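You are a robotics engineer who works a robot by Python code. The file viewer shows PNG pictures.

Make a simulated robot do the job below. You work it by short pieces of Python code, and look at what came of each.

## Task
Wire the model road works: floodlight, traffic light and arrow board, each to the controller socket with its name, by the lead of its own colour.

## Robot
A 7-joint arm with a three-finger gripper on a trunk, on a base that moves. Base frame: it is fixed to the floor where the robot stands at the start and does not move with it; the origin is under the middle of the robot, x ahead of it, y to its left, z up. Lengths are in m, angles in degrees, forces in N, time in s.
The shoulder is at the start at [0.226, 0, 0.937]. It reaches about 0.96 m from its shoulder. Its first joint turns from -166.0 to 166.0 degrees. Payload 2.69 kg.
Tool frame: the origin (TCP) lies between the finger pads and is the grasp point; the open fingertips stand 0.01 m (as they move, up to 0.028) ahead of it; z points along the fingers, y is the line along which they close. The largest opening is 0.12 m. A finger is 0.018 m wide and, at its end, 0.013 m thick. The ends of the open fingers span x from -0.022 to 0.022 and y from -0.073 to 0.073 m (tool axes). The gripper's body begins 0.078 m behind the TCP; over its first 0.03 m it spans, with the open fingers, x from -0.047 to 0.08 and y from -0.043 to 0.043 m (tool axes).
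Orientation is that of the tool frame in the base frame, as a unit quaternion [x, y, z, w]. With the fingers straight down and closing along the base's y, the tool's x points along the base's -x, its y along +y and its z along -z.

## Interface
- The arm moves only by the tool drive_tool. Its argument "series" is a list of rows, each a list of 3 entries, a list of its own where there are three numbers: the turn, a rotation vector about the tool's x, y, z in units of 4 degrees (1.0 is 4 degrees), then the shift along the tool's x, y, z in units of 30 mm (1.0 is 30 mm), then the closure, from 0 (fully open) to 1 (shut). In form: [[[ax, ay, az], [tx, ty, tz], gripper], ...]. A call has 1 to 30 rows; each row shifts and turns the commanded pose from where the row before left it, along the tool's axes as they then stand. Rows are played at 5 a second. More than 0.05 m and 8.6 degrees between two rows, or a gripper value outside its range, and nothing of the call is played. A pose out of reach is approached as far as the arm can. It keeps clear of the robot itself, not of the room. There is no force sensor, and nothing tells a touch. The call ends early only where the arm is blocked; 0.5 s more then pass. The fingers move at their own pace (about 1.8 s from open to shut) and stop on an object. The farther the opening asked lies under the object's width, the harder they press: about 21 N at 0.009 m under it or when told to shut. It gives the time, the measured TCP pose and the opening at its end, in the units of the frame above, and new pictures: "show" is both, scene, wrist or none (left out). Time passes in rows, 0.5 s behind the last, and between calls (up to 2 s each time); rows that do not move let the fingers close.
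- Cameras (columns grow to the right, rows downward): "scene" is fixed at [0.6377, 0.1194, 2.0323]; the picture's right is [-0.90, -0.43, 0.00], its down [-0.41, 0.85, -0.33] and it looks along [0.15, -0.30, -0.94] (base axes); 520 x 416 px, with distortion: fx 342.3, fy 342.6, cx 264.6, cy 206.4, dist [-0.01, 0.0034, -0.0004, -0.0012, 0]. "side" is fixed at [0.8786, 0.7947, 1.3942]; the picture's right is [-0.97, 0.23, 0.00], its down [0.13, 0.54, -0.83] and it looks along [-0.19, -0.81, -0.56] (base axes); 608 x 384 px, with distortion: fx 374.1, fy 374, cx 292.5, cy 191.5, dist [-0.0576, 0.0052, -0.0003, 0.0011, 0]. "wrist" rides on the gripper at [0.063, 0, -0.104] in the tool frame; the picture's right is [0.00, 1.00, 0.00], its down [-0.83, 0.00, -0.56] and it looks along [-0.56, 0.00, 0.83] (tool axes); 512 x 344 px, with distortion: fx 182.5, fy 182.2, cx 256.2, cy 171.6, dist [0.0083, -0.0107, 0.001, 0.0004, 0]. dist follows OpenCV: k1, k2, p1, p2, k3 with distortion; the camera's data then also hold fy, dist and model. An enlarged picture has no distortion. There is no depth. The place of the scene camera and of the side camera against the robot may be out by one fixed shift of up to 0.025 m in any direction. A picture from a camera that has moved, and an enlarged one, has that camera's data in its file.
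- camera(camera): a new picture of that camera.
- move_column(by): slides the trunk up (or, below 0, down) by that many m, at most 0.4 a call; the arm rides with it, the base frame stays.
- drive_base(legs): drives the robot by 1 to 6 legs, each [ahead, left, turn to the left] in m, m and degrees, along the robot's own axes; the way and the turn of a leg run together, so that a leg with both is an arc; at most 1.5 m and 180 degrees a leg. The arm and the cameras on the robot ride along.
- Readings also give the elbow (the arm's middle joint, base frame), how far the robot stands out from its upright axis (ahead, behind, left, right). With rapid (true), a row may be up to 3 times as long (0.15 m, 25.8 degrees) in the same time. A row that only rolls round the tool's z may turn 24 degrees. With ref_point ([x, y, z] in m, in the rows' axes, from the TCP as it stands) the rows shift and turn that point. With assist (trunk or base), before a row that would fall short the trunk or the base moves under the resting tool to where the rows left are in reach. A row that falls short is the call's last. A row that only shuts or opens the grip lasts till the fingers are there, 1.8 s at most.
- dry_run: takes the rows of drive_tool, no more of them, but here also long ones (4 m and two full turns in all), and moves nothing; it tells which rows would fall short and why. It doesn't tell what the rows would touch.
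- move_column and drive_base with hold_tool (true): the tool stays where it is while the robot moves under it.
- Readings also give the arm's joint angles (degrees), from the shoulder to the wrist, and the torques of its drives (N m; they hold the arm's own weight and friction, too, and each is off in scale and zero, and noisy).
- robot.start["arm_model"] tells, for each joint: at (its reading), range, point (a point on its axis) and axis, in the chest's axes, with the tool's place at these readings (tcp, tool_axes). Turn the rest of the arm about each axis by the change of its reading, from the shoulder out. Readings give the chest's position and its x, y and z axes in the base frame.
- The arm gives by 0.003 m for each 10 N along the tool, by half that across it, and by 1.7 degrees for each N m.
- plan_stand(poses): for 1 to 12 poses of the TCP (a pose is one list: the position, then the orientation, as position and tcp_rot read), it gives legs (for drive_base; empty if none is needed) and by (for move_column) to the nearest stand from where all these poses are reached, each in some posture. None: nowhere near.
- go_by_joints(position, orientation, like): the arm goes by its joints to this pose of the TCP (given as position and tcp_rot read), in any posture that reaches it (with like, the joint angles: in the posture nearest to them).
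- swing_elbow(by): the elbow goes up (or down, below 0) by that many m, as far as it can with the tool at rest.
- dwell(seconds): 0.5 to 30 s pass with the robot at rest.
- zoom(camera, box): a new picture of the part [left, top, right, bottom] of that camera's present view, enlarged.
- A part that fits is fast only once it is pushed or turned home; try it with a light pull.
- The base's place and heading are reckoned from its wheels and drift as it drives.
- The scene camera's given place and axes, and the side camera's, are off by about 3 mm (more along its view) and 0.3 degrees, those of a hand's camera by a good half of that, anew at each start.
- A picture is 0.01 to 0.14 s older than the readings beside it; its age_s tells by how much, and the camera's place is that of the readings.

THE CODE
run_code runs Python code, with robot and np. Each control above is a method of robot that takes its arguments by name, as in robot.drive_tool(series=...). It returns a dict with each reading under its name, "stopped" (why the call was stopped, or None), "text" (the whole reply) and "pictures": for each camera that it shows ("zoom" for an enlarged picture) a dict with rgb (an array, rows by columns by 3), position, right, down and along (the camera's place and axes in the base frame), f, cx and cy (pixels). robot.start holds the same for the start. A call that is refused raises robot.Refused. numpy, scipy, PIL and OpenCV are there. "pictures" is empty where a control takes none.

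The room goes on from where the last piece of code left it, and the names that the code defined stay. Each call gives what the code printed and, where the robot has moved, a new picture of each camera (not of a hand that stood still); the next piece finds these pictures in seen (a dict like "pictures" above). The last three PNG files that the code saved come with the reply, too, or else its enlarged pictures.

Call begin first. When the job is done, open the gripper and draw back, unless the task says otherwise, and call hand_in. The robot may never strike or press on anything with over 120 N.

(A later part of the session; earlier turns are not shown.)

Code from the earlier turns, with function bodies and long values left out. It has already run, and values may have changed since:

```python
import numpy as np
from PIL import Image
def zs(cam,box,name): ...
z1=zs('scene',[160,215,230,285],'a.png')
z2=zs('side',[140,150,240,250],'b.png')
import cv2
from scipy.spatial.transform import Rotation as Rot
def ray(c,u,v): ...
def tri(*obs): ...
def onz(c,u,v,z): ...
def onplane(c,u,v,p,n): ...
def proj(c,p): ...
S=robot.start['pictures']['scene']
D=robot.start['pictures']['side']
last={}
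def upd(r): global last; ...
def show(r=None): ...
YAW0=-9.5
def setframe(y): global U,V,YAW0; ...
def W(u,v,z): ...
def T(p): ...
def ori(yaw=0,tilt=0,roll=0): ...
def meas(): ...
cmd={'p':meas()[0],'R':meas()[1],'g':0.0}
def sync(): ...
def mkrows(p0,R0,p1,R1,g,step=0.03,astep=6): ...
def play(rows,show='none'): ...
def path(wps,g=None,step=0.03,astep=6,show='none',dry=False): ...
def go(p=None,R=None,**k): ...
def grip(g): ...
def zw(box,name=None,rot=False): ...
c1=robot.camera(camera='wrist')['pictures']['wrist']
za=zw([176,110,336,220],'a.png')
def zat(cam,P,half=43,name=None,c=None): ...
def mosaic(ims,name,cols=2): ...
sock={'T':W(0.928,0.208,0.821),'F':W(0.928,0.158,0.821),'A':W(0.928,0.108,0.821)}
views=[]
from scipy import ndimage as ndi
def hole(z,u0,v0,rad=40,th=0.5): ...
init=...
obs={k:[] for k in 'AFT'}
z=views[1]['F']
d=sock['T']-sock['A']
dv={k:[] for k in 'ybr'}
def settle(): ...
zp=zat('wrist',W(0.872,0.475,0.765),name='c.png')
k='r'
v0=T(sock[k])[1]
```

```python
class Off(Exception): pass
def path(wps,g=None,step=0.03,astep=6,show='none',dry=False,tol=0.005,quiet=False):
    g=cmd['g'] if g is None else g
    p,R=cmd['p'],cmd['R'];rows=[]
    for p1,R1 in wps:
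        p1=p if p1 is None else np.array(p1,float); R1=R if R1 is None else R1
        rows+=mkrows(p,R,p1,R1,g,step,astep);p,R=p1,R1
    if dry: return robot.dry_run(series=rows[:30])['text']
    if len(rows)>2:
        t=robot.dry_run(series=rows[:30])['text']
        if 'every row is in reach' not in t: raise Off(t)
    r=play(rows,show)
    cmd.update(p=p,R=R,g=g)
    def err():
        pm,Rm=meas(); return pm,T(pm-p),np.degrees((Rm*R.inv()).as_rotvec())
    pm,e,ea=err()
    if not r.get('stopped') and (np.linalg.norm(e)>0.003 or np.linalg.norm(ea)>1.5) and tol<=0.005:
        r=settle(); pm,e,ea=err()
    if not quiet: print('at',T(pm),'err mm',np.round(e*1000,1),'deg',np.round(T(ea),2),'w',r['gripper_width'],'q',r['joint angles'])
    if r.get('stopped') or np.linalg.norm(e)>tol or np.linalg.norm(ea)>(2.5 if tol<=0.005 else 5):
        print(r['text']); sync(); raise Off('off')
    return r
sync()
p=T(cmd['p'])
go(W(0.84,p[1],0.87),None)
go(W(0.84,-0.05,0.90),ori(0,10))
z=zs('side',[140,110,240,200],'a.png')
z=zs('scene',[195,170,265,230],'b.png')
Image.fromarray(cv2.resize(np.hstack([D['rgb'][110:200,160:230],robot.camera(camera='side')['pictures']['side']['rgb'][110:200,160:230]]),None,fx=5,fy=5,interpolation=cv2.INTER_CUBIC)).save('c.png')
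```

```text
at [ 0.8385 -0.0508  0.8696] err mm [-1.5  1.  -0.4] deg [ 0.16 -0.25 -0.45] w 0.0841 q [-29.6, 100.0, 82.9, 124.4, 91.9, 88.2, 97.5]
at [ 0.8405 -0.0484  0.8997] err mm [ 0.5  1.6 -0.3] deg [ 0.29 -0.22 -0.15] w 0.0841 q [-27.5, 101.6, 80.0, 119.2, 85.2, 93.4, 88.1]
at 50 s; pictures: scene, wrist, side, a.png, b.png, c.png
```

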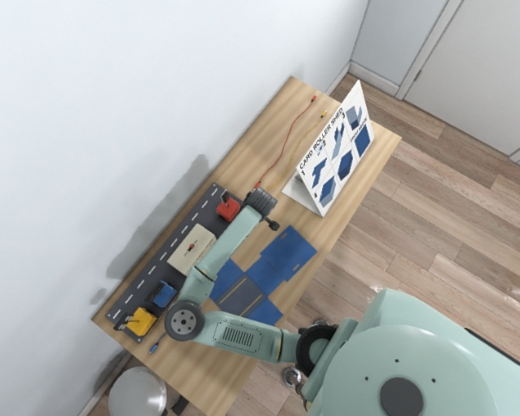

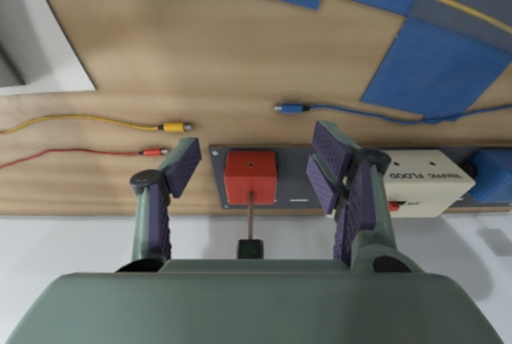

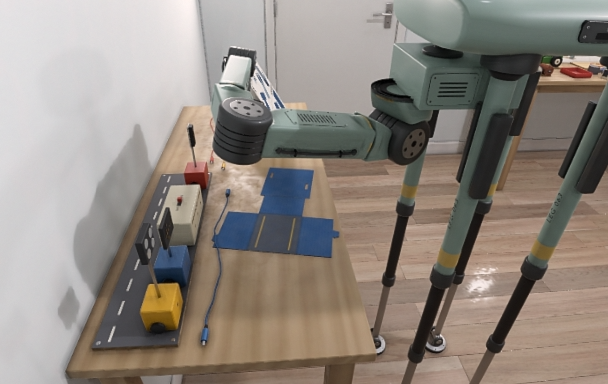

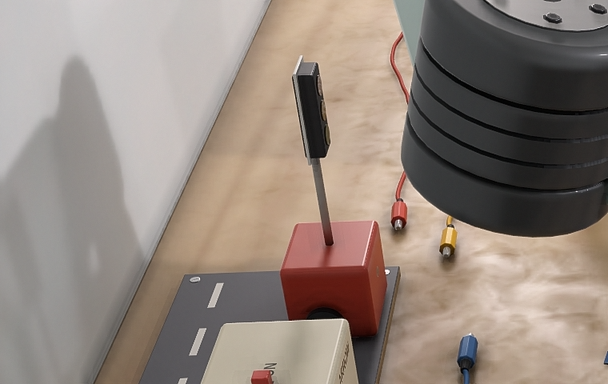

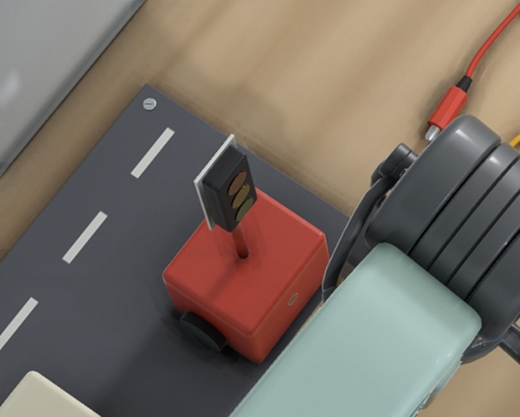

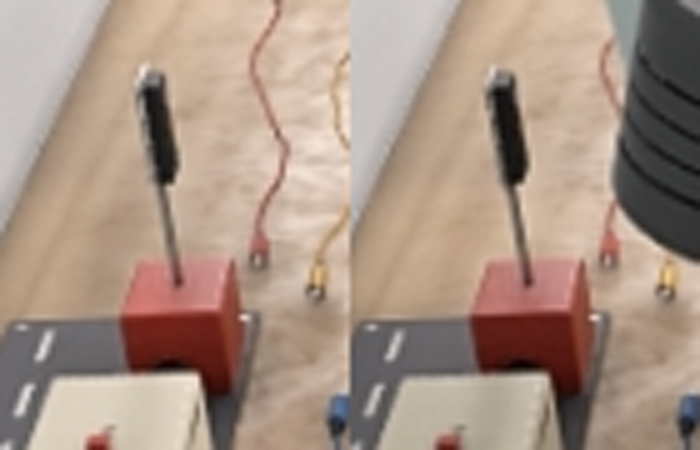

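```python
from scipy.optimize import least_squares
ini={'b':[(255,174),(246,180),(261,171),(249,173)],'y':[(244,174),(240,175),(238,175),(241,170)],'r':[(249,180),(256,174),(239,186),(255,179)]}
for k in 'byr':
    obs[k]=[]
    for z,(a,b) in zip(dv[k],ini[k]):
        x,y,d=hole(z,a,b,rad=45); obs[k].append((z,x,y))
    p,res=tri(*obs[k]); sock[k]=p; print(k,T(p),res)
z=zat('wrist',sock['r']); x,y,d=hole(z,256,172); obs['r'].append((z,x,y)); print(x,y)
def fixcam(c,m):
    A=np.array([c['right'],c['down'],c['along']],float).T
    B=A@Rot.from_rotvec(m[3:6]).as_matrix()
    d=dict(c); d['position']=np.array(c['position'])+A@m[:3]; d['right'],d['down'],d['along']=B.T
    return d
keys='AFTbyr'
def resid(x):
    m=x[:6]; r=list(m[:3]/0.002)+list(m[3:]/np.radians(0.2))
    for i,k in enumerate(keys):
        P=x[6+3*i:9+3*i]
        for c,u,v in obs[k]:
            r+=list((proj(fixcam(c,m),P)-[u,v])/1.5)
    return np.array(r)
x0=np.concatenate([np.zeros(6)]+[sock[k] for k in keys])
s=least_squares(resid,x0,x_scale=0.001)
cov=np.linalg.inv(s.jac.T@s.jac); sd=np.sqrt(np.diag(cov))
mount=s.x[:6]; print('mount',mount[:3]*1000,np.degrees(mount[3:]),'sd',sd[:3]*1000,np.degrees(sd[3:6]))
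print('rms px',np.sqrt(np.mean(s.fun[6:]**2))*1.5, np.round(s.fun[6:]*1.5,1))
for i,k in enumerate(keys): sock[k]=s.x[6+3*i:9+3*i]; print(k,T(sock[k]),sd[6+3*i:9+3*i]*1000)
P=np.array([sock[k] for k in keys]); a=np.polyfit(P[:,1],P[:,0],1); print(np.degrees(np.arctan(a[0])))
zpf=fixcam(zp,mount)
for nm,uv in dict(tip=(420,824),front=(369,832),back=(215,857),rel=(160,868),s1=(290,811),s2=(297,879),p1=(390,813),p2=(393,846)).items(): print(nm,T(onz(zpf,*uv,0.764)))
```

```text
b [0.922  0.3235 0.8056] [0.0009, 0.0013, 0.0008, 0.0002]
y [0.9259 0.434  0.8008] [0.0004, 0.0003, 0.0013, 0.0014]
r [ 0.9289 -0.0562  0.8032] [0.0007, 0.0006, 0.0011, 0.0006]
260.23960880195597 168.54034229828852
mount [ 1.2777  0.5061 -1.6757] [-0.1803 -0.0769 -0.0984] sd [0.6084 0.9538 1.2574] [0.143  0.1322 0.177 ]
rms px 2.8565801479350723 [ 2.  -3.3 -3.2 -0.1 -0.4  3.4  0.7  0.1  3.4 -3.1 -3.7  0.4 -1.2  2.7
  0.7 -0.3  4.2 -3.2 -4.3  0.8 -2.   2.3  0.9 -0.7 -3.9 -3.2  7.2  0.1
 -3.9  3.4 -1.1 -0.8 -2.   0.3 -0.5 -1.3  3.3 -4.5  1.4  6.3  3.6  3.3
 -4.2  0.4  3.4 -5.   1.   1.4 -1.8  1. ]
A [0.9279 0.0938 0.8036] [0.6298 0.69   0.7526]
F [0.927  0.1447 0.8039] [0.6614 0.4424 0.7404]
T [0.926  0.1953 0.8043] [0.7078 0.4254 0.7431]
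b [0.9229 0.3244 0.8064] [0.815  0.4336 0.8249]
y [0.9268 0.435  0.8016] [0.8617 0.4431 0.8414]
r [ 0.9291 -0.0551  0.8037] [0.4071 0.3568 0.7484]
9.027360504403298
tip [1.1396 0.52   0.764 ]
front [1.1423 0.5024 0.764 ]
back [1.1516 0.4465 0.764 ]
rel [1.1568 0.4253 0.764 ]
s1 [1.1208 0.4751 0.764 ]
s2 [1.1767 0.476  0.764 ]
p1 [1.1291 0.5093 0.764 ]
p2 [1.1553 0.5112 0.764 ]
at 50 s; pictures: 119_zoom.png
```

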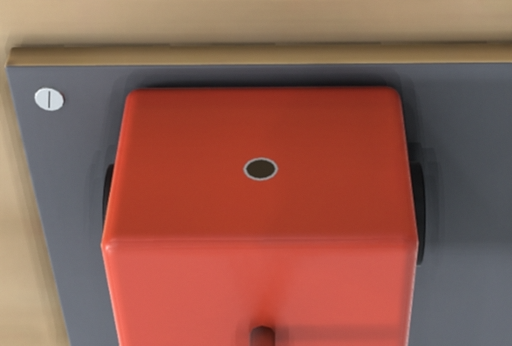

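```python
setframe(-9.0)
def vid(c): return tuple(np.round(c['position'],5))
vids=sorted({vid(c) for k in keys for c,u,v in obs[k]}); print(len(vids))
def jit(c,e):
    d=dict(c); Rm=Rot.from_rotvec(e[3:]); tc=c['tcp'][0]
    d['position']=tc+Rm.apply(np.array(c['position'])-tc)+e[:3]
    for a in('right','down','along'): d[a]=Rm.apply(c[a])
    return d
def resid2(x):
    m=x[:6]; r=list(m[:3]/0.002)+list(m[3:]/np.radians(0.2))
    u0,sl,z0=x[6:9]; vs=x[9:15]; E=x[15:].reshape(-1,6)
    r+=list((E[:,:3]/0.0005).ravel())+list((E[:,3:]/np.radians(0.12)).ravel())
    for i,k in enumerate(keys):
        P=W(u0+sl*(vs[i]-0.15),vs[i],z0)
        for c,u,v in obs[k]:
            r+=list((proj(fixcam(jit(c,E[vids.index(vid(c))]),m),P)-[u,v])/0.5)
    return np.array(r)
x0=np.concatenate([np.zeros(6),[0.928,0,0.8035],[T(sock[k])[1] for k in keys],np.zeros(6*len(vids))])
s=least_squares(resid2,x0,x_scale=0.001)
sd=np.sqrt(np.diag(np.linalg.inv(s.jac.T@s.jac)))
mount=s.x[:6]; print('mount',mount[:3]*1000,np.degrees(mount[3:]),'sd',sd[:3]*1000,np.degrees(sd[3:6]),'chi2',2*s.cost)
print(s.x[6:15],sd[6:15]); print(np.round(s.x[15:].reshape(-1,6)[:,:3]*1000,2))
for i,k in enumerate(keys): sock[k]=W(s.x[6]+s.x[7]*(s.x[9+i]-0.15),s.x[9+i],s.x[8])
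zpf=fixcam(zp,mount)
Q={nm:T(onz(zpf,uv[0],uv[1]-692,0.764)) for nm,uv in dict(tip=(420,824),front=(369,832),back=(215,857),rel=(160,868),s1=(290,811),s2=(297,879),p1=(390,813),p2=(393,846)).items()}
print(Q)
n=np.linalg.norm
print('pin',n(Q['tip']-Q['front']),'body',n(Q['back']-Q['front']),'relief',n(Q['back']-Q['rel']),'dia',n(Q['s1']-Q['s2']),'pin d',n(Q['p1']-Q['p2']))
```

```text
17
mount [ 1.0068 -0.2263 -0.6309] [-0.1639 -0.0886 -0.0485] sd [0.8253 1.0442 1.3978] [0.1519 0.1652 0.0835] chi2 54.97391745914036
[ 0.9279 -0.0015  0.8033  0.0858  0.1363  0.1868  0.316   0.4266 -0.0635] [0.0006 0.0014 0.0011 0.0009 0.0007 0.0007 0.0007 0.0007 0.0007]
[[ 0.2  -0.35  0.24]
 [-0.   -0.69  0.02]
 [ 0.94 -0.16 -0.22]
 [-0.23  1.21 -0.79]
 [-0.02 -0.54  0.03]
 [-0.07  0.15  0.31]
 [-0.58  0.65  0.19]
 [ 0.31 -0.88  0.33]
 [-0.79  0.38 -0.46]
 [ 0.21 -0.02  0.14]
 [ 0.21 -0.19  0.44]
 [-0.08  0.27 -0.19]
 [-0.4  -0.54 -0.29]
 [-0.56  0.87 -0.6 ]
 [ 0.35  0.53  0.1 ]
 [ 0.7  -0.35  0.86]
 [-0.18 -0.35 -0.11]]
{'tip': array([0.8755, 0.4972, 0.764 ]), 'front': array([0.8751, 0.4885, 0.764 ]), 'back': array([0.8741, 0.4614, 0.764 ]), 'rel': array([0.8741, 0.4514, 0.764 ]), 's1': array([0.8682, 0.4749, 0.764 ]), 's2': array([0.8817, 0.4757, 0.764 ]), 'p1': array([0.8723, 0.492 , 0.764 ]), 'p2': array([0.8788, 0.4927, 0.764 ])}
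pin 0.00875991630839953 body 0.02712531477128853 relief 0.0099914440193201 dia 0.013541417527921788 pin d 0.006519951839436043
at 50 s; pictures: none, as the robot has not moved
```

```python
Rc=np.array([[0,1,0],[-0.83,0,-0.56],[-0.56,0,0.83]])
def toolcam(c):
    # camera in the tool frame (nominal mount + fitted error)
    d=dict(c); d['position']=CAMP.copy(); d['right'],d['down'],d['along']=CAMR
    return fixcam(d,mount)
# nominal mount from readings
PP=[];RR=[]
for k in keys:
    for c,u,v in obs[k]:
        p,R=c['tcp']; PP.append(R.inv().apply(c['position']-p)); RR.append([R.inv().apply(c[a]) for a in('right','down','along')])
PP=np.array(PP);RR=np.array(RR); print(PP.mean(0),PP.std(0)); print(RR.mean(0),RR.std(0).max())
CAMP=PP.mean(0); u_,_,vt=np.linalg.svd(RR.mean(0)); CAMR=u_@vt
grip(0.86); settle()
zf=zw([213,110,299,200],'a.png'); zf['w']=last['gripper_width']
Image.fromarray(cv2.resize(zf['rgb'],None,fx=2,fy=2,interpolation=cv2.INTER_CUBIC)).save('a.png')
print(zf['rgb'].shape,zf['f'])
tc=toolcam(za)
for nm,uv,y in [('s tip+',(181,79),-1),('s tip-',(185,143),-1),('s base-',(155,255),-1),('r tip+',(330,26),1),('r tip-',(330,92),1),('r base-',(367,203),1),('f tip+',(324,128),1),('f tip-',(321,183),1),('f base-',(352,305),1)]:
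    print(nm,onplane(tc,*uv,[0,y*0.01775,0],[0,1,0])*1000)
```

```text
[ 0.063  -0.0002 -0.1048] [0.0008 0.0009 0.0009]
[[ 0.0044  1.     -0.0002]
 [-0.8312  0.0036 -0.556 ]
 [-0.556   0.0026  0.8312]] 0.0019258868480392687
w 0.0159
(346, 512, 3) 699.4
s tip+ [  8.0859 -17.75    27.5725]
s tip- [ -9.1159 -17.75    26.2263]
s base- [ -5.0145 -17.75   -23.8526]
r tip+ [21.9355 17.75   25.9136]
r tip- [ 9.5246 17.75   16.9298]
r base- [ 13.7656  17.75   -33.724 ]
f tip+ [-2.5892 17.75   22.4455]
f tip- [-17.2641  17.75    19.8743]
f base- [ -8.563   17.75   -32.9221]
at 52 s; pictures: scene, wrist, side, a.png
```

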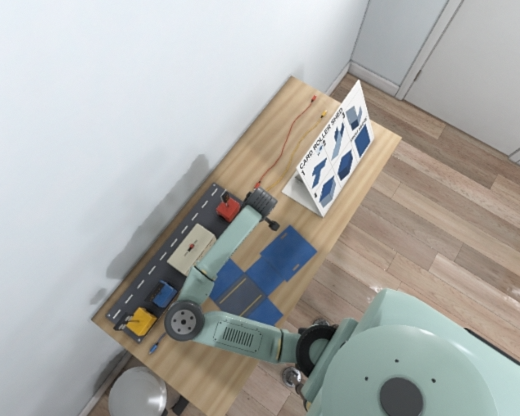

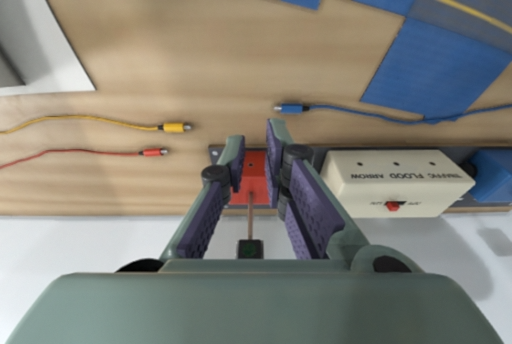

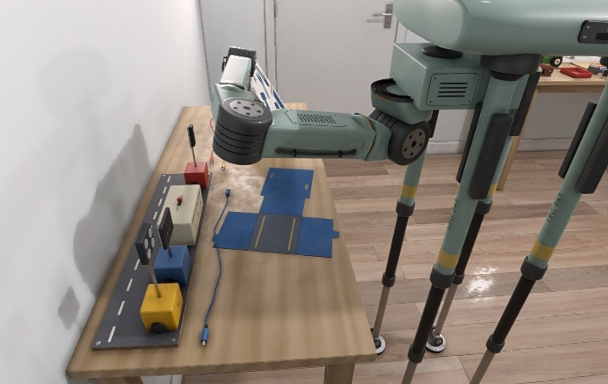

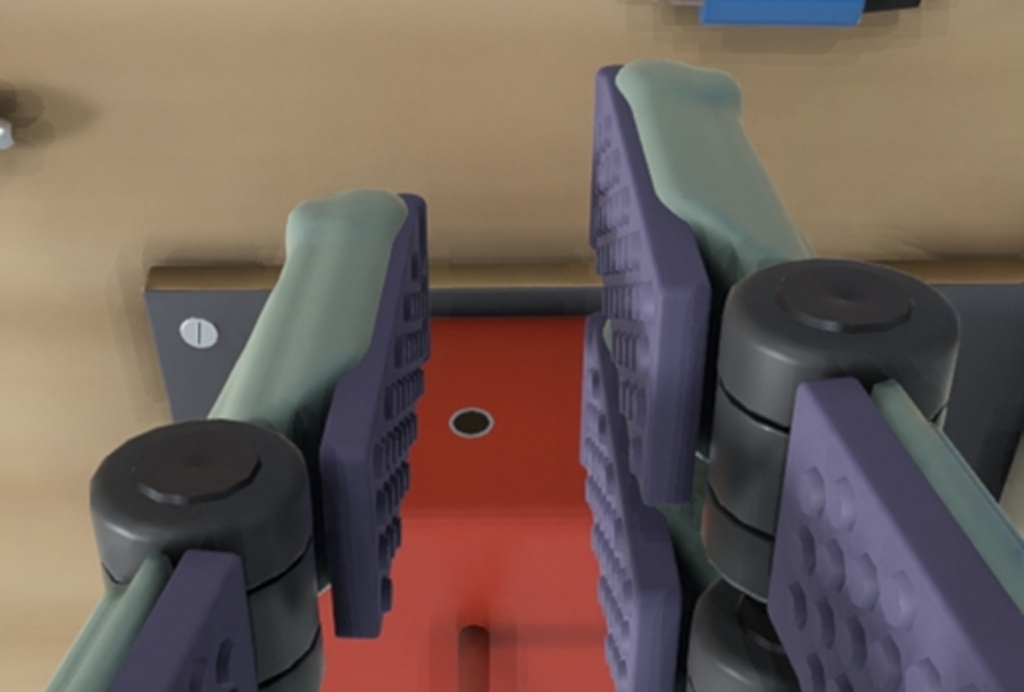

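```python
CAMP=np.array([0.0628,-0.0002,-0.1045])
h1=zs('scene',[195,170,265,230],'x1.png'); h2=zs('side',[140,110,240,200],'x2.png')
print('traffic socket',T(onplane(h1,293,299,W(0.928,0,0),U)))
print('mast base',T(tri((h1,243,256),(h2,329,242))[0]))
print('head top front left',T(tri((h1,228,190),(h2,314,73))[0]))
h3=zs('scene',[105,270,190,345],'a.png'); h4=zs('side',[120,195,220,300],'b.png')
for k,z in (('T',(z1,246,316,z2,324,290)),('F',(z1,298,247,z2,336,243)),('A',(z1,350,181,z2,346,200))):
    print(k,T(tri(z[:3],z[3:])[0]-sock[k]), proj(z1,sock[k]),proj(z2,sock[k]))
```

```text
traffic socket [ 0.928  -0.0467  0.8378]
mast base [ 0.9593 -0.049   0.8466]
head top front left [ 0.9484 -0.0426  0.9755]
T [0.0024 0.0122 0.018 ] [271.4208 308.8804] [330.3191 299.086 ]
F [0.002  0.0127 0.018 ] [323.0583 240.5689] [340.4687 252.1003]
A [0.0014 0.0136 0.018 ] [373.63   173.6671] [349.7918 208.941 ]
at 52 s; pictures: x2.png, a.png, b.png
```

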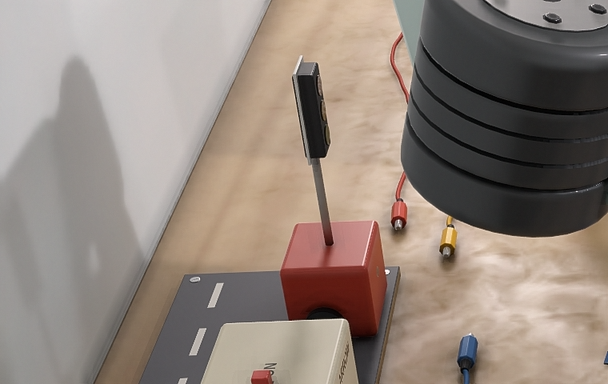

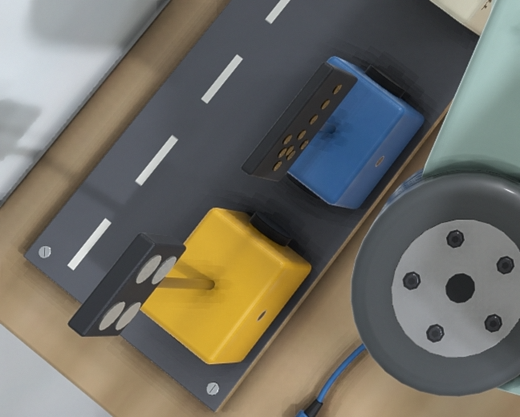

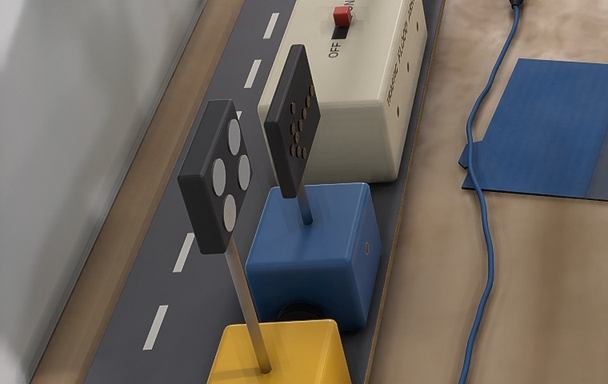

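```python
OFF=W(0.002,0.013,0.018)
def fx(c):
    d=dict(c); d['position']=np.array(c['position'])-OFF; return d
Sx,Dx=fx(S),fx(D)
for uv in [(290,225),(318,253),(268,295),(283,316),(252,346),(199,285),(228,256),(245,272)]: print('card',T(onz(Sx,*uv,0.757)))
for uv in [(282,191),(323,217),(91,319),(402,137),(291,75)]: print('sign/table',T(onz(Sx,*uv,0.757)))
print('sign top',T(onz(Sx,296,169,1.028)),T(onz(Sx,359,80,1.028)))
pl=onz(Sx,241,236,0.763); print(T(pl))
go(W(0.85,-0.01,0.88),ori(0,6),g=0.6)
settle(); a1=zat('wrist',pl)
go(W(0.85,0.0,0.87),ori(90,6)); settle(); a2=zat('wrist',pl)
go(W(0.862,0.0,0.83),ori(90,6)); settle(); a3=zat('wrist',pl)
mosaic([a1,a2,a3],'a.png',2)
```

```text
card [ 0.7404 -0.1551  0.757 ]
card [ 0.5951 -0.1239  0.757 ]
card [0.6619 0.1071 0.757 ]
card [0.5781 0.1361 0.757 ]
card [0.6107 0.2775 0.757 ]
card [0.8863 0.2199 0.757 ]
card [0.8636 0.0758 0.757 ]
card [0.7773 0.0877 0.757 ]
sign/table [ 0.8434 -0.2542  0.757 ]
sign/table [ 0.6533 -0.2545  0.757 ]
sign/table [1.1238 0.5271 0.757 ]
sign/table [ 0.5638 -0.7461  0.757 ]
sign/table [ 1.1233 -0.747   0.757 ]
sign top [ 0.7982 -0.2434  1.028 ] [ 0.8037 -0.6609  1.028 ]
[ 0.8677 -0.0124  0.763 ]
at [ 0.8486 -0.0107  0.8816] err mm [-1.4 -0.7  1.6] deg [ 0.17 -0.2  -0.53] w 0.0483 q [-34.7, 98.7, 80.9, 120.3, 84.1, 93.0, 94.2]
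at [ 0.8505 -0.0001  0.8693] err mm [ 0.5 -0.1 -0.7] deg [ 0.05 -0.33 -0.2 ] w 0.0483 q [-32.1, 104.4, 86.7, 114.9, 76.7, 92.9, 7.4]
at [0.863  0.0002 0.8299] err mm [ 1.   0.2 -0.1] deg [ 0.21 -0.31 -0.36] w 0.0483 q [-31.3, 101.5, 91.4, 113.8, 81.1, 90.2, 8.4]
at 58 s; pictures: scene, wrist, side, a.png
```

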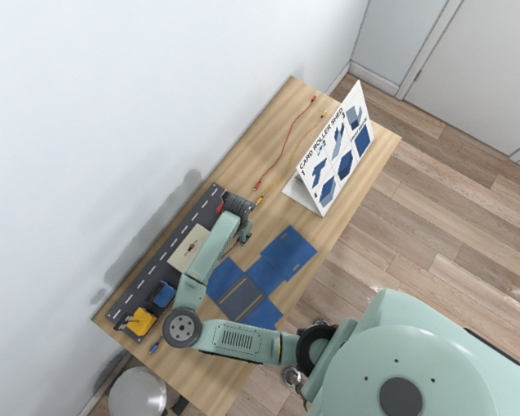

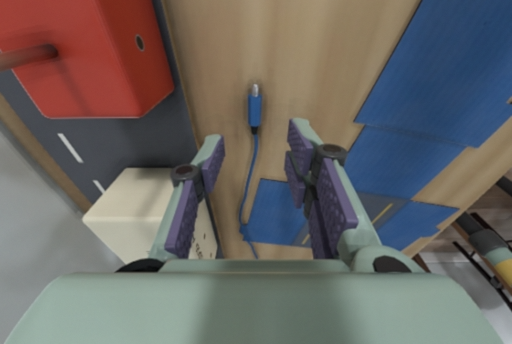

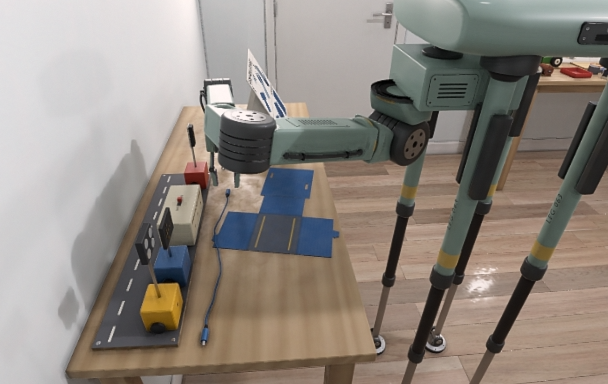

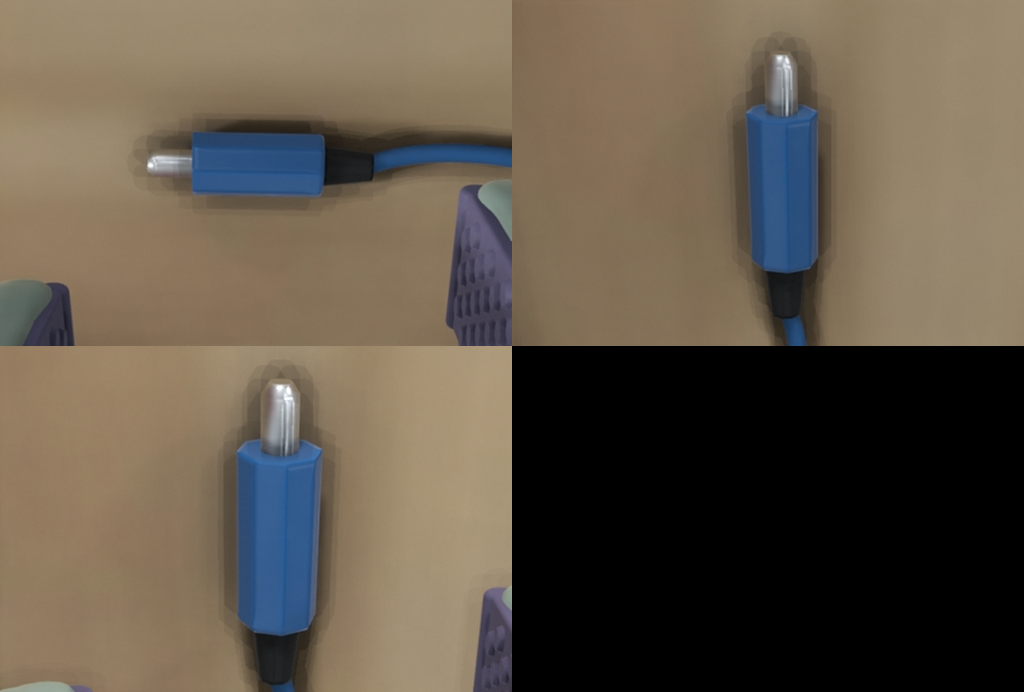

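```python
from scipy.spatial import ConvexHull
def projN(c,P):
    q=P-np.array(c['position']); z=q@c['along']
    return np.stack([c['cx']+c['f']*(q@c['right'])/z,c['cy']+c['f']*(q@c['down'])/z],1)
DIM=dict(a=0.006,L=0.027,rp=0.003,Lp=0.0095)
def plugR(yaw,pitch,roll): return Rot.from_euler('ZYX',[yaw,-pitch,roll])
def bodypts(a,L,ch=0.0005):
    # origin: centre of the body's front face, +x towards the pin tip
    th=np.radians(22.5+45*np.arange(8)); P=[]
    for x,r in ((0,a-ch),(-ch,a),(-L+ch,a),(-L,a-ch)):
        r=r/np.cos(np.radians(22.5)); P+=[[x,r*np.cos(t),r*np.sin(t)] for t in th]
    return np.array(P)
def cyl(x,r,n=24): th=np.linspace(0,2*np.pi,n,endpoint=False); return np.stack([np.full(n,x),r*np.cos(th),r*np.sin(th)],1)
def pinpts(): return np.vstack([cyl(0,DIM['rp']),cyl(DIM['Lp']-0.002,DIM['rp']),cyl(DIM['Lp'],DIM['rp']*0.6)])
def colmask(rgb,col):
    f=rgb.astype(float)+1; r,g,b=f[...,0],f[...,1],f[...,2]
    if col=='b': return (b-r)/(b+r)>0.22
    if col=='r': return ((r-g)/(r+g)>0.30)&(r>50)
    if col=='y': return ((g-b)/(g+b)>0.36)&(r>60)
def bodymask(z,col,seed,k=25):
    m=colmask(z['rgb'],col); m=ndi.binary_fill_holes(ndi.binary_closing(m,iterations=1))
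    L,n=ndi.label(m); l=L[int(seed[1]),int(seed[0])]
    if l==0:
        ys,xs=np.nonzero(m); i=np.argmin(np.hypot(xs-seed[0],ys-seed[1])); l=L[ys[i],xs[i]]
    return L==l
def contour(m):
    cs,_=cv2.findContours(m.astype(np.uint8),cv2.RETR_EXTERNAL,cv2.CHAIN_APPROX_NONE)
    return max(cs,key=len)[:,0,:].astype(float)
def hulldist(Q,pts):
    E=ConvexHull(Q).equations
    return (pts@E[:,:2].T+E[:,2]).max(1)+0.5
def draw(z,c,p,R,scale=1):
    im=cv2.resize(z['rgb'],None,fx=scale,fy=scale,interpolation=cv2.INTER_CUBIC).copy()
    for P,colr in ((bodypts(DIM['a'],DIM['L']),(0,255,0)),(pinpts(),(255,0,255))):
        Q=(projN(c,p+R.apply(P))+0.5)*scale-0.5; h=Q[ConvexHull(Q).vertices]
        cv2.polylines(im,[np.round(h*16).astype(np.int32)],True,colr,1,cv2.LINE_AA,4)
    return im
vw=[a1,a2,a3]; cams=[fixcam(z,mount) for z in vw]
cont=[contour(bodymask(z,'b',sd_)) for z,sd_ in zip(vw,[(258,163),(271,188),(278,190)])]
pc,res=tri(*[(c,*ct.mean(0)) for c,ct in zip(cams,cont)]); print(T(pc),res)
def rs(x):
    p=x[:3];R=plugR(x[3],0,x[4]); r=[]
    for i,(c,ct) in enumerate(zip(cams,cont)):
        r+=list(hulldist(projN(c,p+x[7+3*i:10+3*i]+R.apply(bodypts(x[5],x[6]))),ct[::4]))
    return np.array(r+list(x[7:]/0.0006*2))
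s=least_squares(rs,np.r_[pc-0.0135*V,np.radians(YAW0-90),0,0.006,0.027,np.zeros(9)],x_scale=np.r_[[.001]*3,.03,.1,[.001]*11],loss='soft_l1')
print(T(s.x[:3]),np.degrees(s.x[3:5]),s.x[5:7]*1000,s.x[7:]*1000,np.std(s.fun))
DIM['a'],DIM['L']=s.x[5:7]
mosaic([draw(z,c,s.x[:3]+s.x[7+3*i:10+3*i],plugR(s.x[3],0,s.x[4])) for i,(z,c) in enumerate(zip(vw,cams))],'a.png')
pB=s.x[:3].copy(); yB=np.degrees(s.x[3])-YAW0
```

```text
[ 0.864  -0.0115  0.767 ] [0.0006, 0.0002, 0.0006]
[ 0.8636 -0.0239  0.768 ] [-100.3892  -10.3846] [ 5.458  25.9661] [ 0.0819 -0.0603  0.1985  0.1688 -0.0601  0.1041 -0.3439  0.1285 -0.5546] 2.744044780540447
at 58 s; pictures: a.png
```

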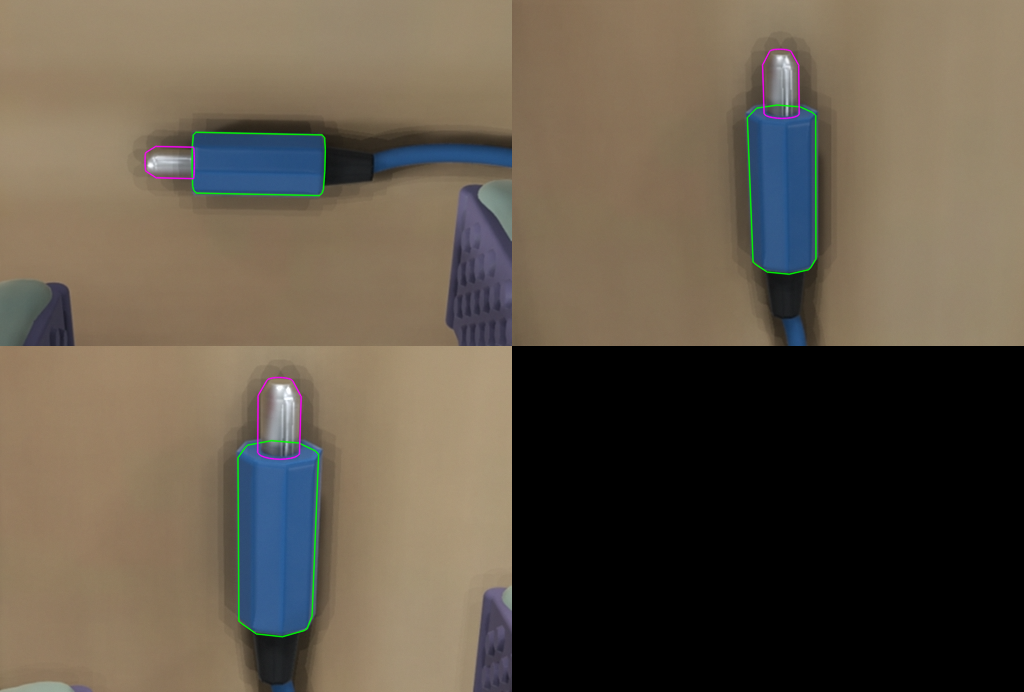

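```python
def cvx(m,step=3):
    pts=contour(m); h=pts[ConvexHull(pts).vertices]; out=[]
    for a,b in zip(h,np.roll(h,-1,0)):
        n_=max(1,int(np.linalg.norm(b-a)/step)); out+=[a+(b-a)*t for t in np.arange(n_)/n_]
    return np.array(out)
cont=[cvx(bodymask(z,'b',sd_)) for z,sd_ in zip(vw,[(258,163),(271,188),(278,190)])]
def rs(x):
    p=x[:3];R=plugR(x[3],x[16],x[4]); r=[]
    for i,(c,ct) in enumerate(zip(cams,cont)):
        r+=list(hulldist(projN(c,p+x[7+3*i:10+3*i]+R.apply(bodypts(x[5],x[6]))),ct))
    return np.array(r+list(x[7:16]/0.0006*2))
s=least_squares(rs,np.r_[pc-0.0135*V,np.radians(YAW0-90),0,0.006,0.027,np.zeros(10)],x_scale=np.r_[[.001]*3,.03,.1,[.001]*11,.03],loss='soft_l1')
print(T(s.x[:3]),np.degrees(s.x[[3,4,16]]),s.x[5:7]*1000,s.x[7:16]*1000,np.std(s.fun))
DIM['a'],DIM['L']=s.x[5:7]; DIM['rp']=0.0028; DIM['Lp']=0.009
ims=[draw(z,c,s.x[:3]+s.x[7+3*i:10+3*i],plugR(s.x[3],s.x[16],s.x[4])) for i,(z,c) in enumerate(zip(vw,cams))]
pB=s.x[:3].copy(); yB=np.degrees(s.x[3])-YAW0
k1=zat('wrist',W(0.8636,0.0758,0.76)); 
go(W(0.85,0.10,0.84),ori(10,6)); settle(); k2=zat('wrist',W(0.8636,0.0758,0.76))
go(W(0.85,0.03,0.84),ori(10,6)); settle(); k3=zat('wrist',W(0.8636,0.0758,0.76))
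mosaic(ims+[k1,k2,k3],'a.png',3)
```

```text
[ 0.8636 -0.0241  0.7681] [-100.6434  -12.0889    1.056 ] [ 5.5688 26.2311] [ 0.1346  0.0038  0.1558  0.1541 -0.0032  0.065  -0.5206 -0.0006 -0.2726] 0.8126985144330372
at [0.8506 0.101  0.8407] err mm [0.6 1.  0.7] deg [ 0.02 -0.43 -0.08] w 0.0483 q [-52.9, 97.7, 85.6, 127.9, 87.6, 88.2, 94.5]
at [0.8518 0.0293 0.84  ] err mm [ 1.8 -0.7  0. ] deg [ 0.13 -0.29 -0.31] w 0.0483 q [-40.9, 98.7, 86.8, 124.1, 87.4, 88.2, 86.9]
at 64 s; pictures: scene, wrist, side, a.png
```

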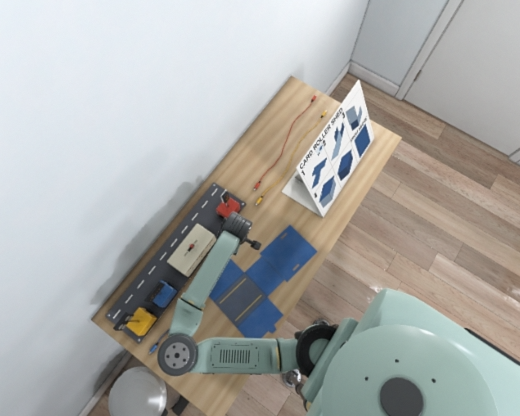

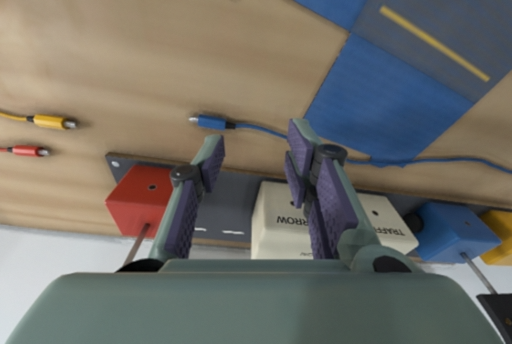

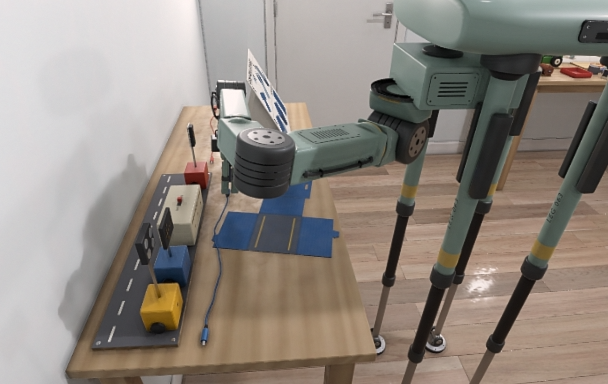

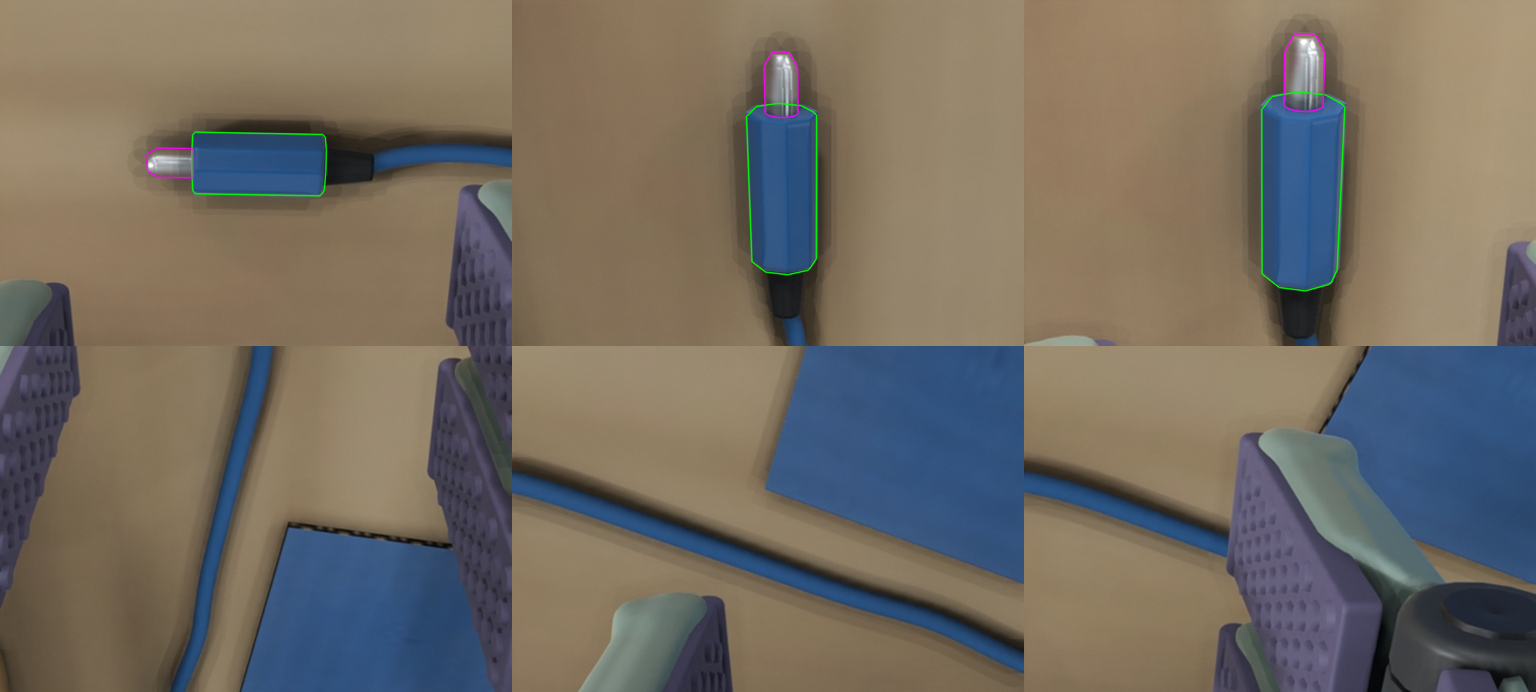

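```python
def blend(al=0.5):
    pm,Rm=meas()
    cmd['p']=cmd['p']+al*(pm-cmd['p']); cmd['R']=Rot.from_rotvec(al*(Rm*cmd['R'].inv()).as_rotvec())*cmd['R']
def gos(p=None,R=None,al=0.5,**k):
    go(p,R,**k); settle(); blend(al)
print(T(tri((fixcam(k1,mount),288,181),(fixcam(k2,mount),253,142))[0]))
def dirv(y): return np.cos(np.radians(y))*U+np.sin(np.radians(y))*V
ctr=pB-0.013*dirv(yB); Rg=ori(yB+180,6)
pg=ctr-Rg.apply([0,0,0.022]); print(T(pg))
blend()
gos(np.r_[pg[:2],0.84],Rg,g=0.75)
gos(np.r_[pg[:2],0.80],Rg)
print(last['joint torques'])
for zz in (0.797,0.795,0.793,0.791,0.789):
    go(np.r_[pg[:2],zz],Rg); print(last['joint torques'])
zw([206,90,306,190],'a.png');
```

```text
[0.8569 0.0757 0.7632]
[ 0.8639 -0.0134  0.79  ]
at [ 0.8647 -0.0139  0.8411] err mm [ 0.8 -0.5  1.1] deg [ 0.35 -0.07  0.07] w 0.0303 q [-29.0, 102.5, 90.7, 111.8, 79.7, 91.0, 9.4]
at [ 0.8635 -0.0127  0.798 ] err mm [-0.4  0.7 -2. ] deg [ 0.19 -0.08 -0.09] w 0.0303 q [-28.5, 99.7, 95.1, 112.5, 83.9, 87.9, 8.6]
[-0.14, 16.24, -9.34, -0.25, -0.1, 0.28, 0.34]
at [ 0.8648 -0.0122  0.7979] err mm [0.8 1.2 0.9] deg [ 0.19 -0.08 -0.09] w 0.0303 q [-28.5, 99.5, 95.3, 112.6, 84.1, 87.8, 8.6]
[-0.07, 15.52, -9.57, -0.28, -0.03, 0.21, 0.27]
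at [ 0.8643 -0.0111  0.7955] err mm [0.3 2.2 0.5] deg [ 0.19 -0.08 -0.09] w 0.0303 q [-28.5, 99.4, 95.4, 112.6, 84.3, 87.7, 8.6]
[-0.14, 15.17, -9.21, -0.54, -0.05, 0.16, 0.27]
at [ 0.8636 -0.0128  0.7926] err mm [-0.3  0.6 -0.4] deg [ 0.19 -0.08 -0.09] w 0.0303 q [-28.5, 99.3, 95.6, 112.6, 84.5, 87.5, 8.5]
[-0.01, 15.17, -9.36, -0.38, -0.08, 0.18, 0.28]
at [ 0.8632 -0.0129  0.7912] err mm [-0.7  0.4  0.2] deg [ 0.19 -0.08 -0.09] w 0.0303 q [-28.4, 99.1, 95.9, 112.6, 84.7, 87.4, 8.5]
[-0.25, 15.39, -9.27, -0.47, 0.0, 0.18, 0.26]
at [ 0.8632 -0.0128  0.7911] err mm [-0.7  0.5  2.1] deg [ 0.11  0.   -0.08] w 0.0303 q [-28.4, 99.0, 95.9, 112.5, 84.8, 87.3, 8.5]
[-0.21, 13.89, -7.59, -0.07, -0.02, -0.2, 0.35]
at 71 s; pictures: scene, wrist, side, a.png
```

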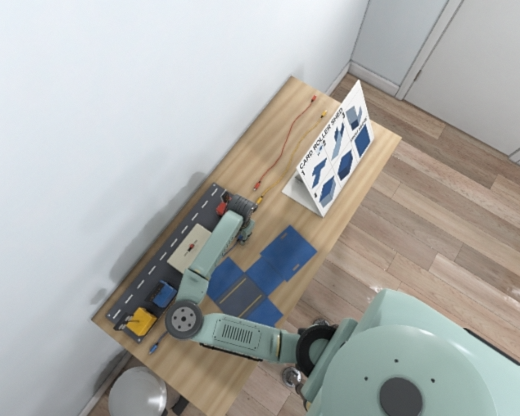

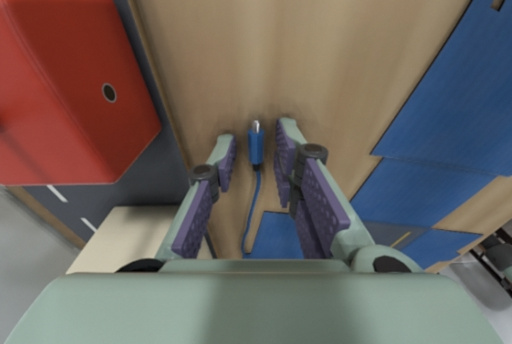

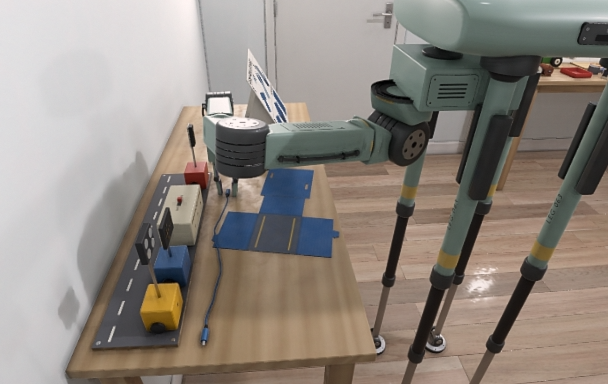

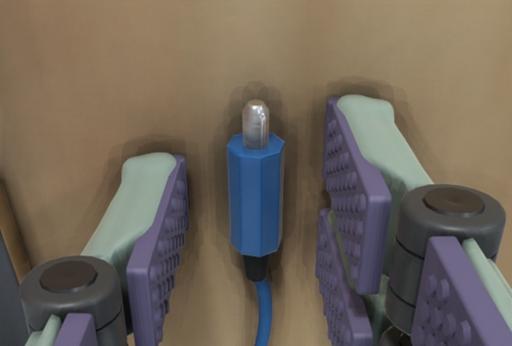

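```python
ZG=0.7917
go(np.r_[pg[:2],ZG],Rg); print(last['joint torques'])
grip(0.88); grip(1.0); settle(); print(last['gripper_width'],last['joint torques'])
b1=zw([213,110,299,168])
go(np.r_[pg[:2],0.82],Rg,step=0.01); settle()
b2=zw([213,110,299,168])
mosaic([b1,b2],'a.png')
```

```text
at [ 0.8637 -0.013   0.7916] err mm [-0.3  0.4 -0.1] deg [ 0.19 -0.08 -0.09] w 0.0303 q [-28.4, 99.2, 95.8, 112.6, 84.6, 87.4, 8.5]
[-0.38, 16.07, -9.8, -0.14, -0.19, 0.3, 0.27]
w 0.0146
w 0.0125
0.0125 [-0.22, 15.37, -9.75, -0.13, -0.1, 0.21, 0.29]
at [ 0.8641 -0.0124  0.82  ] err mm [0.1 1.  0. ] deg [-0.22 -0.04  0.33] w 0.0001 q [-29.1, 101.1, 92.8, 112.4, 81.7, 89.0, 8.7]
at 75 s; pictures: scene, wrist, side, a.png
```

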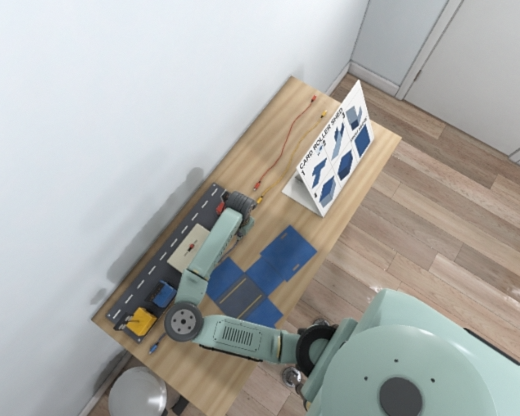

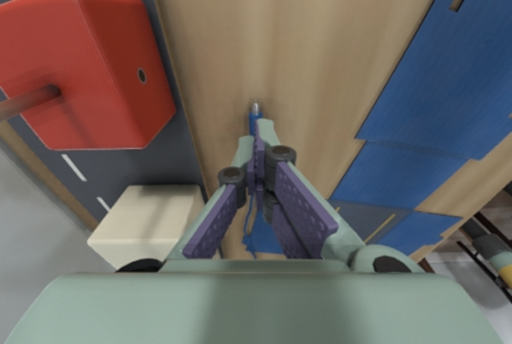

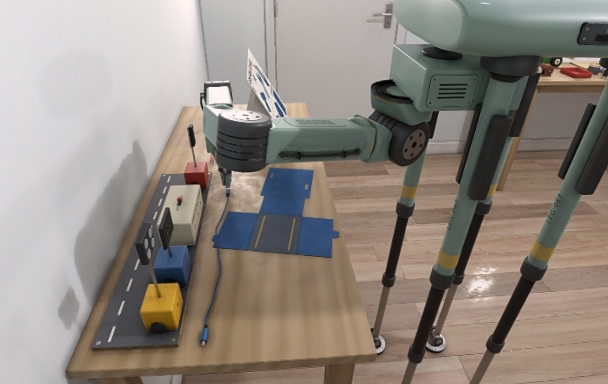

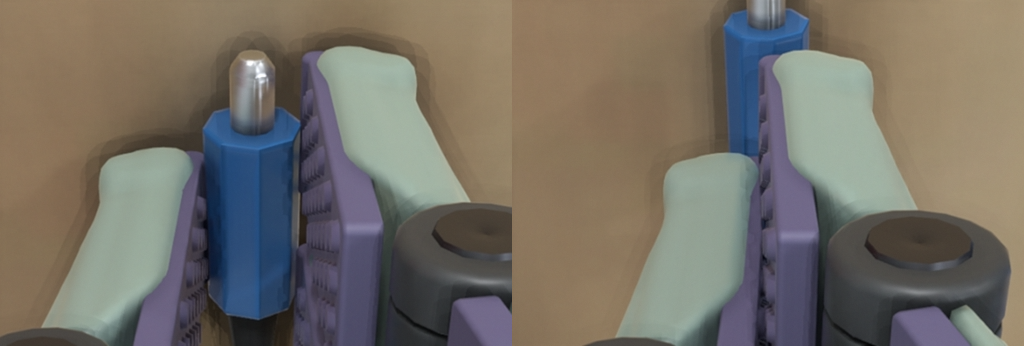

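```python
Rg=ori(yB+180,0); pg=ctr-Rg.apply([0,0,0.022])
go(np.r_[pg[:2],0.82],Rg,g=0.83)
gos(np.r_[pg[:2],0.80],Rg)
b0=zw([213,110,299,168])
for zz in (0.794,0.792,0.790,0.789,0.788,0.787):
    go(np.r_[pg[:2],zz],Rg); print(last['joint torques'])
b1=zw([213,110,299,168])
mosaic([b0,b1],'a.png')
```

```text
at [ 0.866  -0.0111  0.8206] err mm [ 2.  -0.   0.6] deg [0.16 0.01 0.18] w 0.0199 q [-33.3, 99.1, 91.0, 114.5, 82.1, 85.5, 10.5]
at [ 0.8642 -0.0094  0.7997] err mm [ 0.2  1.6 -0.3] deg [0.15 0.17 0.34] w 0.0199 q [-33.2, 97.8, 93.2, 114.8, 84.1, 84.1, 10.3]
at [ 0.8638 -0.0108  0.7948] err mm [-0.2  0.3  0.8] deg [-0.23 -0.26 -0.23] w 0.0199 q [-33.3, 97.4, 93.7, 115.1, 85.1, 83.3, 10.5]
[0.16, 15.89, -9.56, -0.18, -0.2, 0.1, 0.26]
at [ 0.8643 -0.0109  0.7934] err mm [0.4 0.1 1.4] deg [-0.23 -0.26 -0.23] w 0.0199 q [-33.2, 97.2, 93.9, 115.1, 85.3, 83.2, 10.5]
[-0.13, 15.25, -9.78, -0.08, -0.11, 0.05, 0.26]
at [ 0.8635 -0.0116  0.7898] err mm [-0.5 -0.5 -0.2] deg [-0.15 -0.17 -0.16] w 0.0199 q [-33.1, 97.1, 94.1, 115.2, 85.5, 83.0, 10.3]
[0.0, 15.07, -9.31, 0.14, -0.06, 0.02, 0.29]
at [ 0.8629 -0.0119  0.7892] err mm [-1.1 -0.8  0.2] deg [-0.15 -0.17 -0.23] w 0.0199 q [-33.1, 97.0, 94.2, 115.2, 85.6, 82.9, 10.3]
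[-0.03, 15.15, -9.62, -0.31, -0.05, 0.01, 0.29]
at [ 0.8636 -0.0117  0.7879] err mm [-0.4 -0.6 -0.1] deg [-0.15 -0.17 -0.23] w 0.0199 q [-33.1, 97.0, 94.4, 115.2, 85.7, 82.9, 10.3]
[-0.16, 15.19, -9.62, -0.52, -0.13, -0.03, 0.3]
at [ 0.8636 -0.0118  0.7879] err mm [-0.4 -0.7  0.9] deg [-0.15 -0.17 -0.23] w 0.0199 q [-33.1, 97.0, 94.4, 115.2, 85.7, 82.9, 10.3]
[-0.17, 15.08, -9.7, 0.13, -0.14, 0.05, 0.29]
at 80 s; pictures: scene, wrist, side, a.png
```

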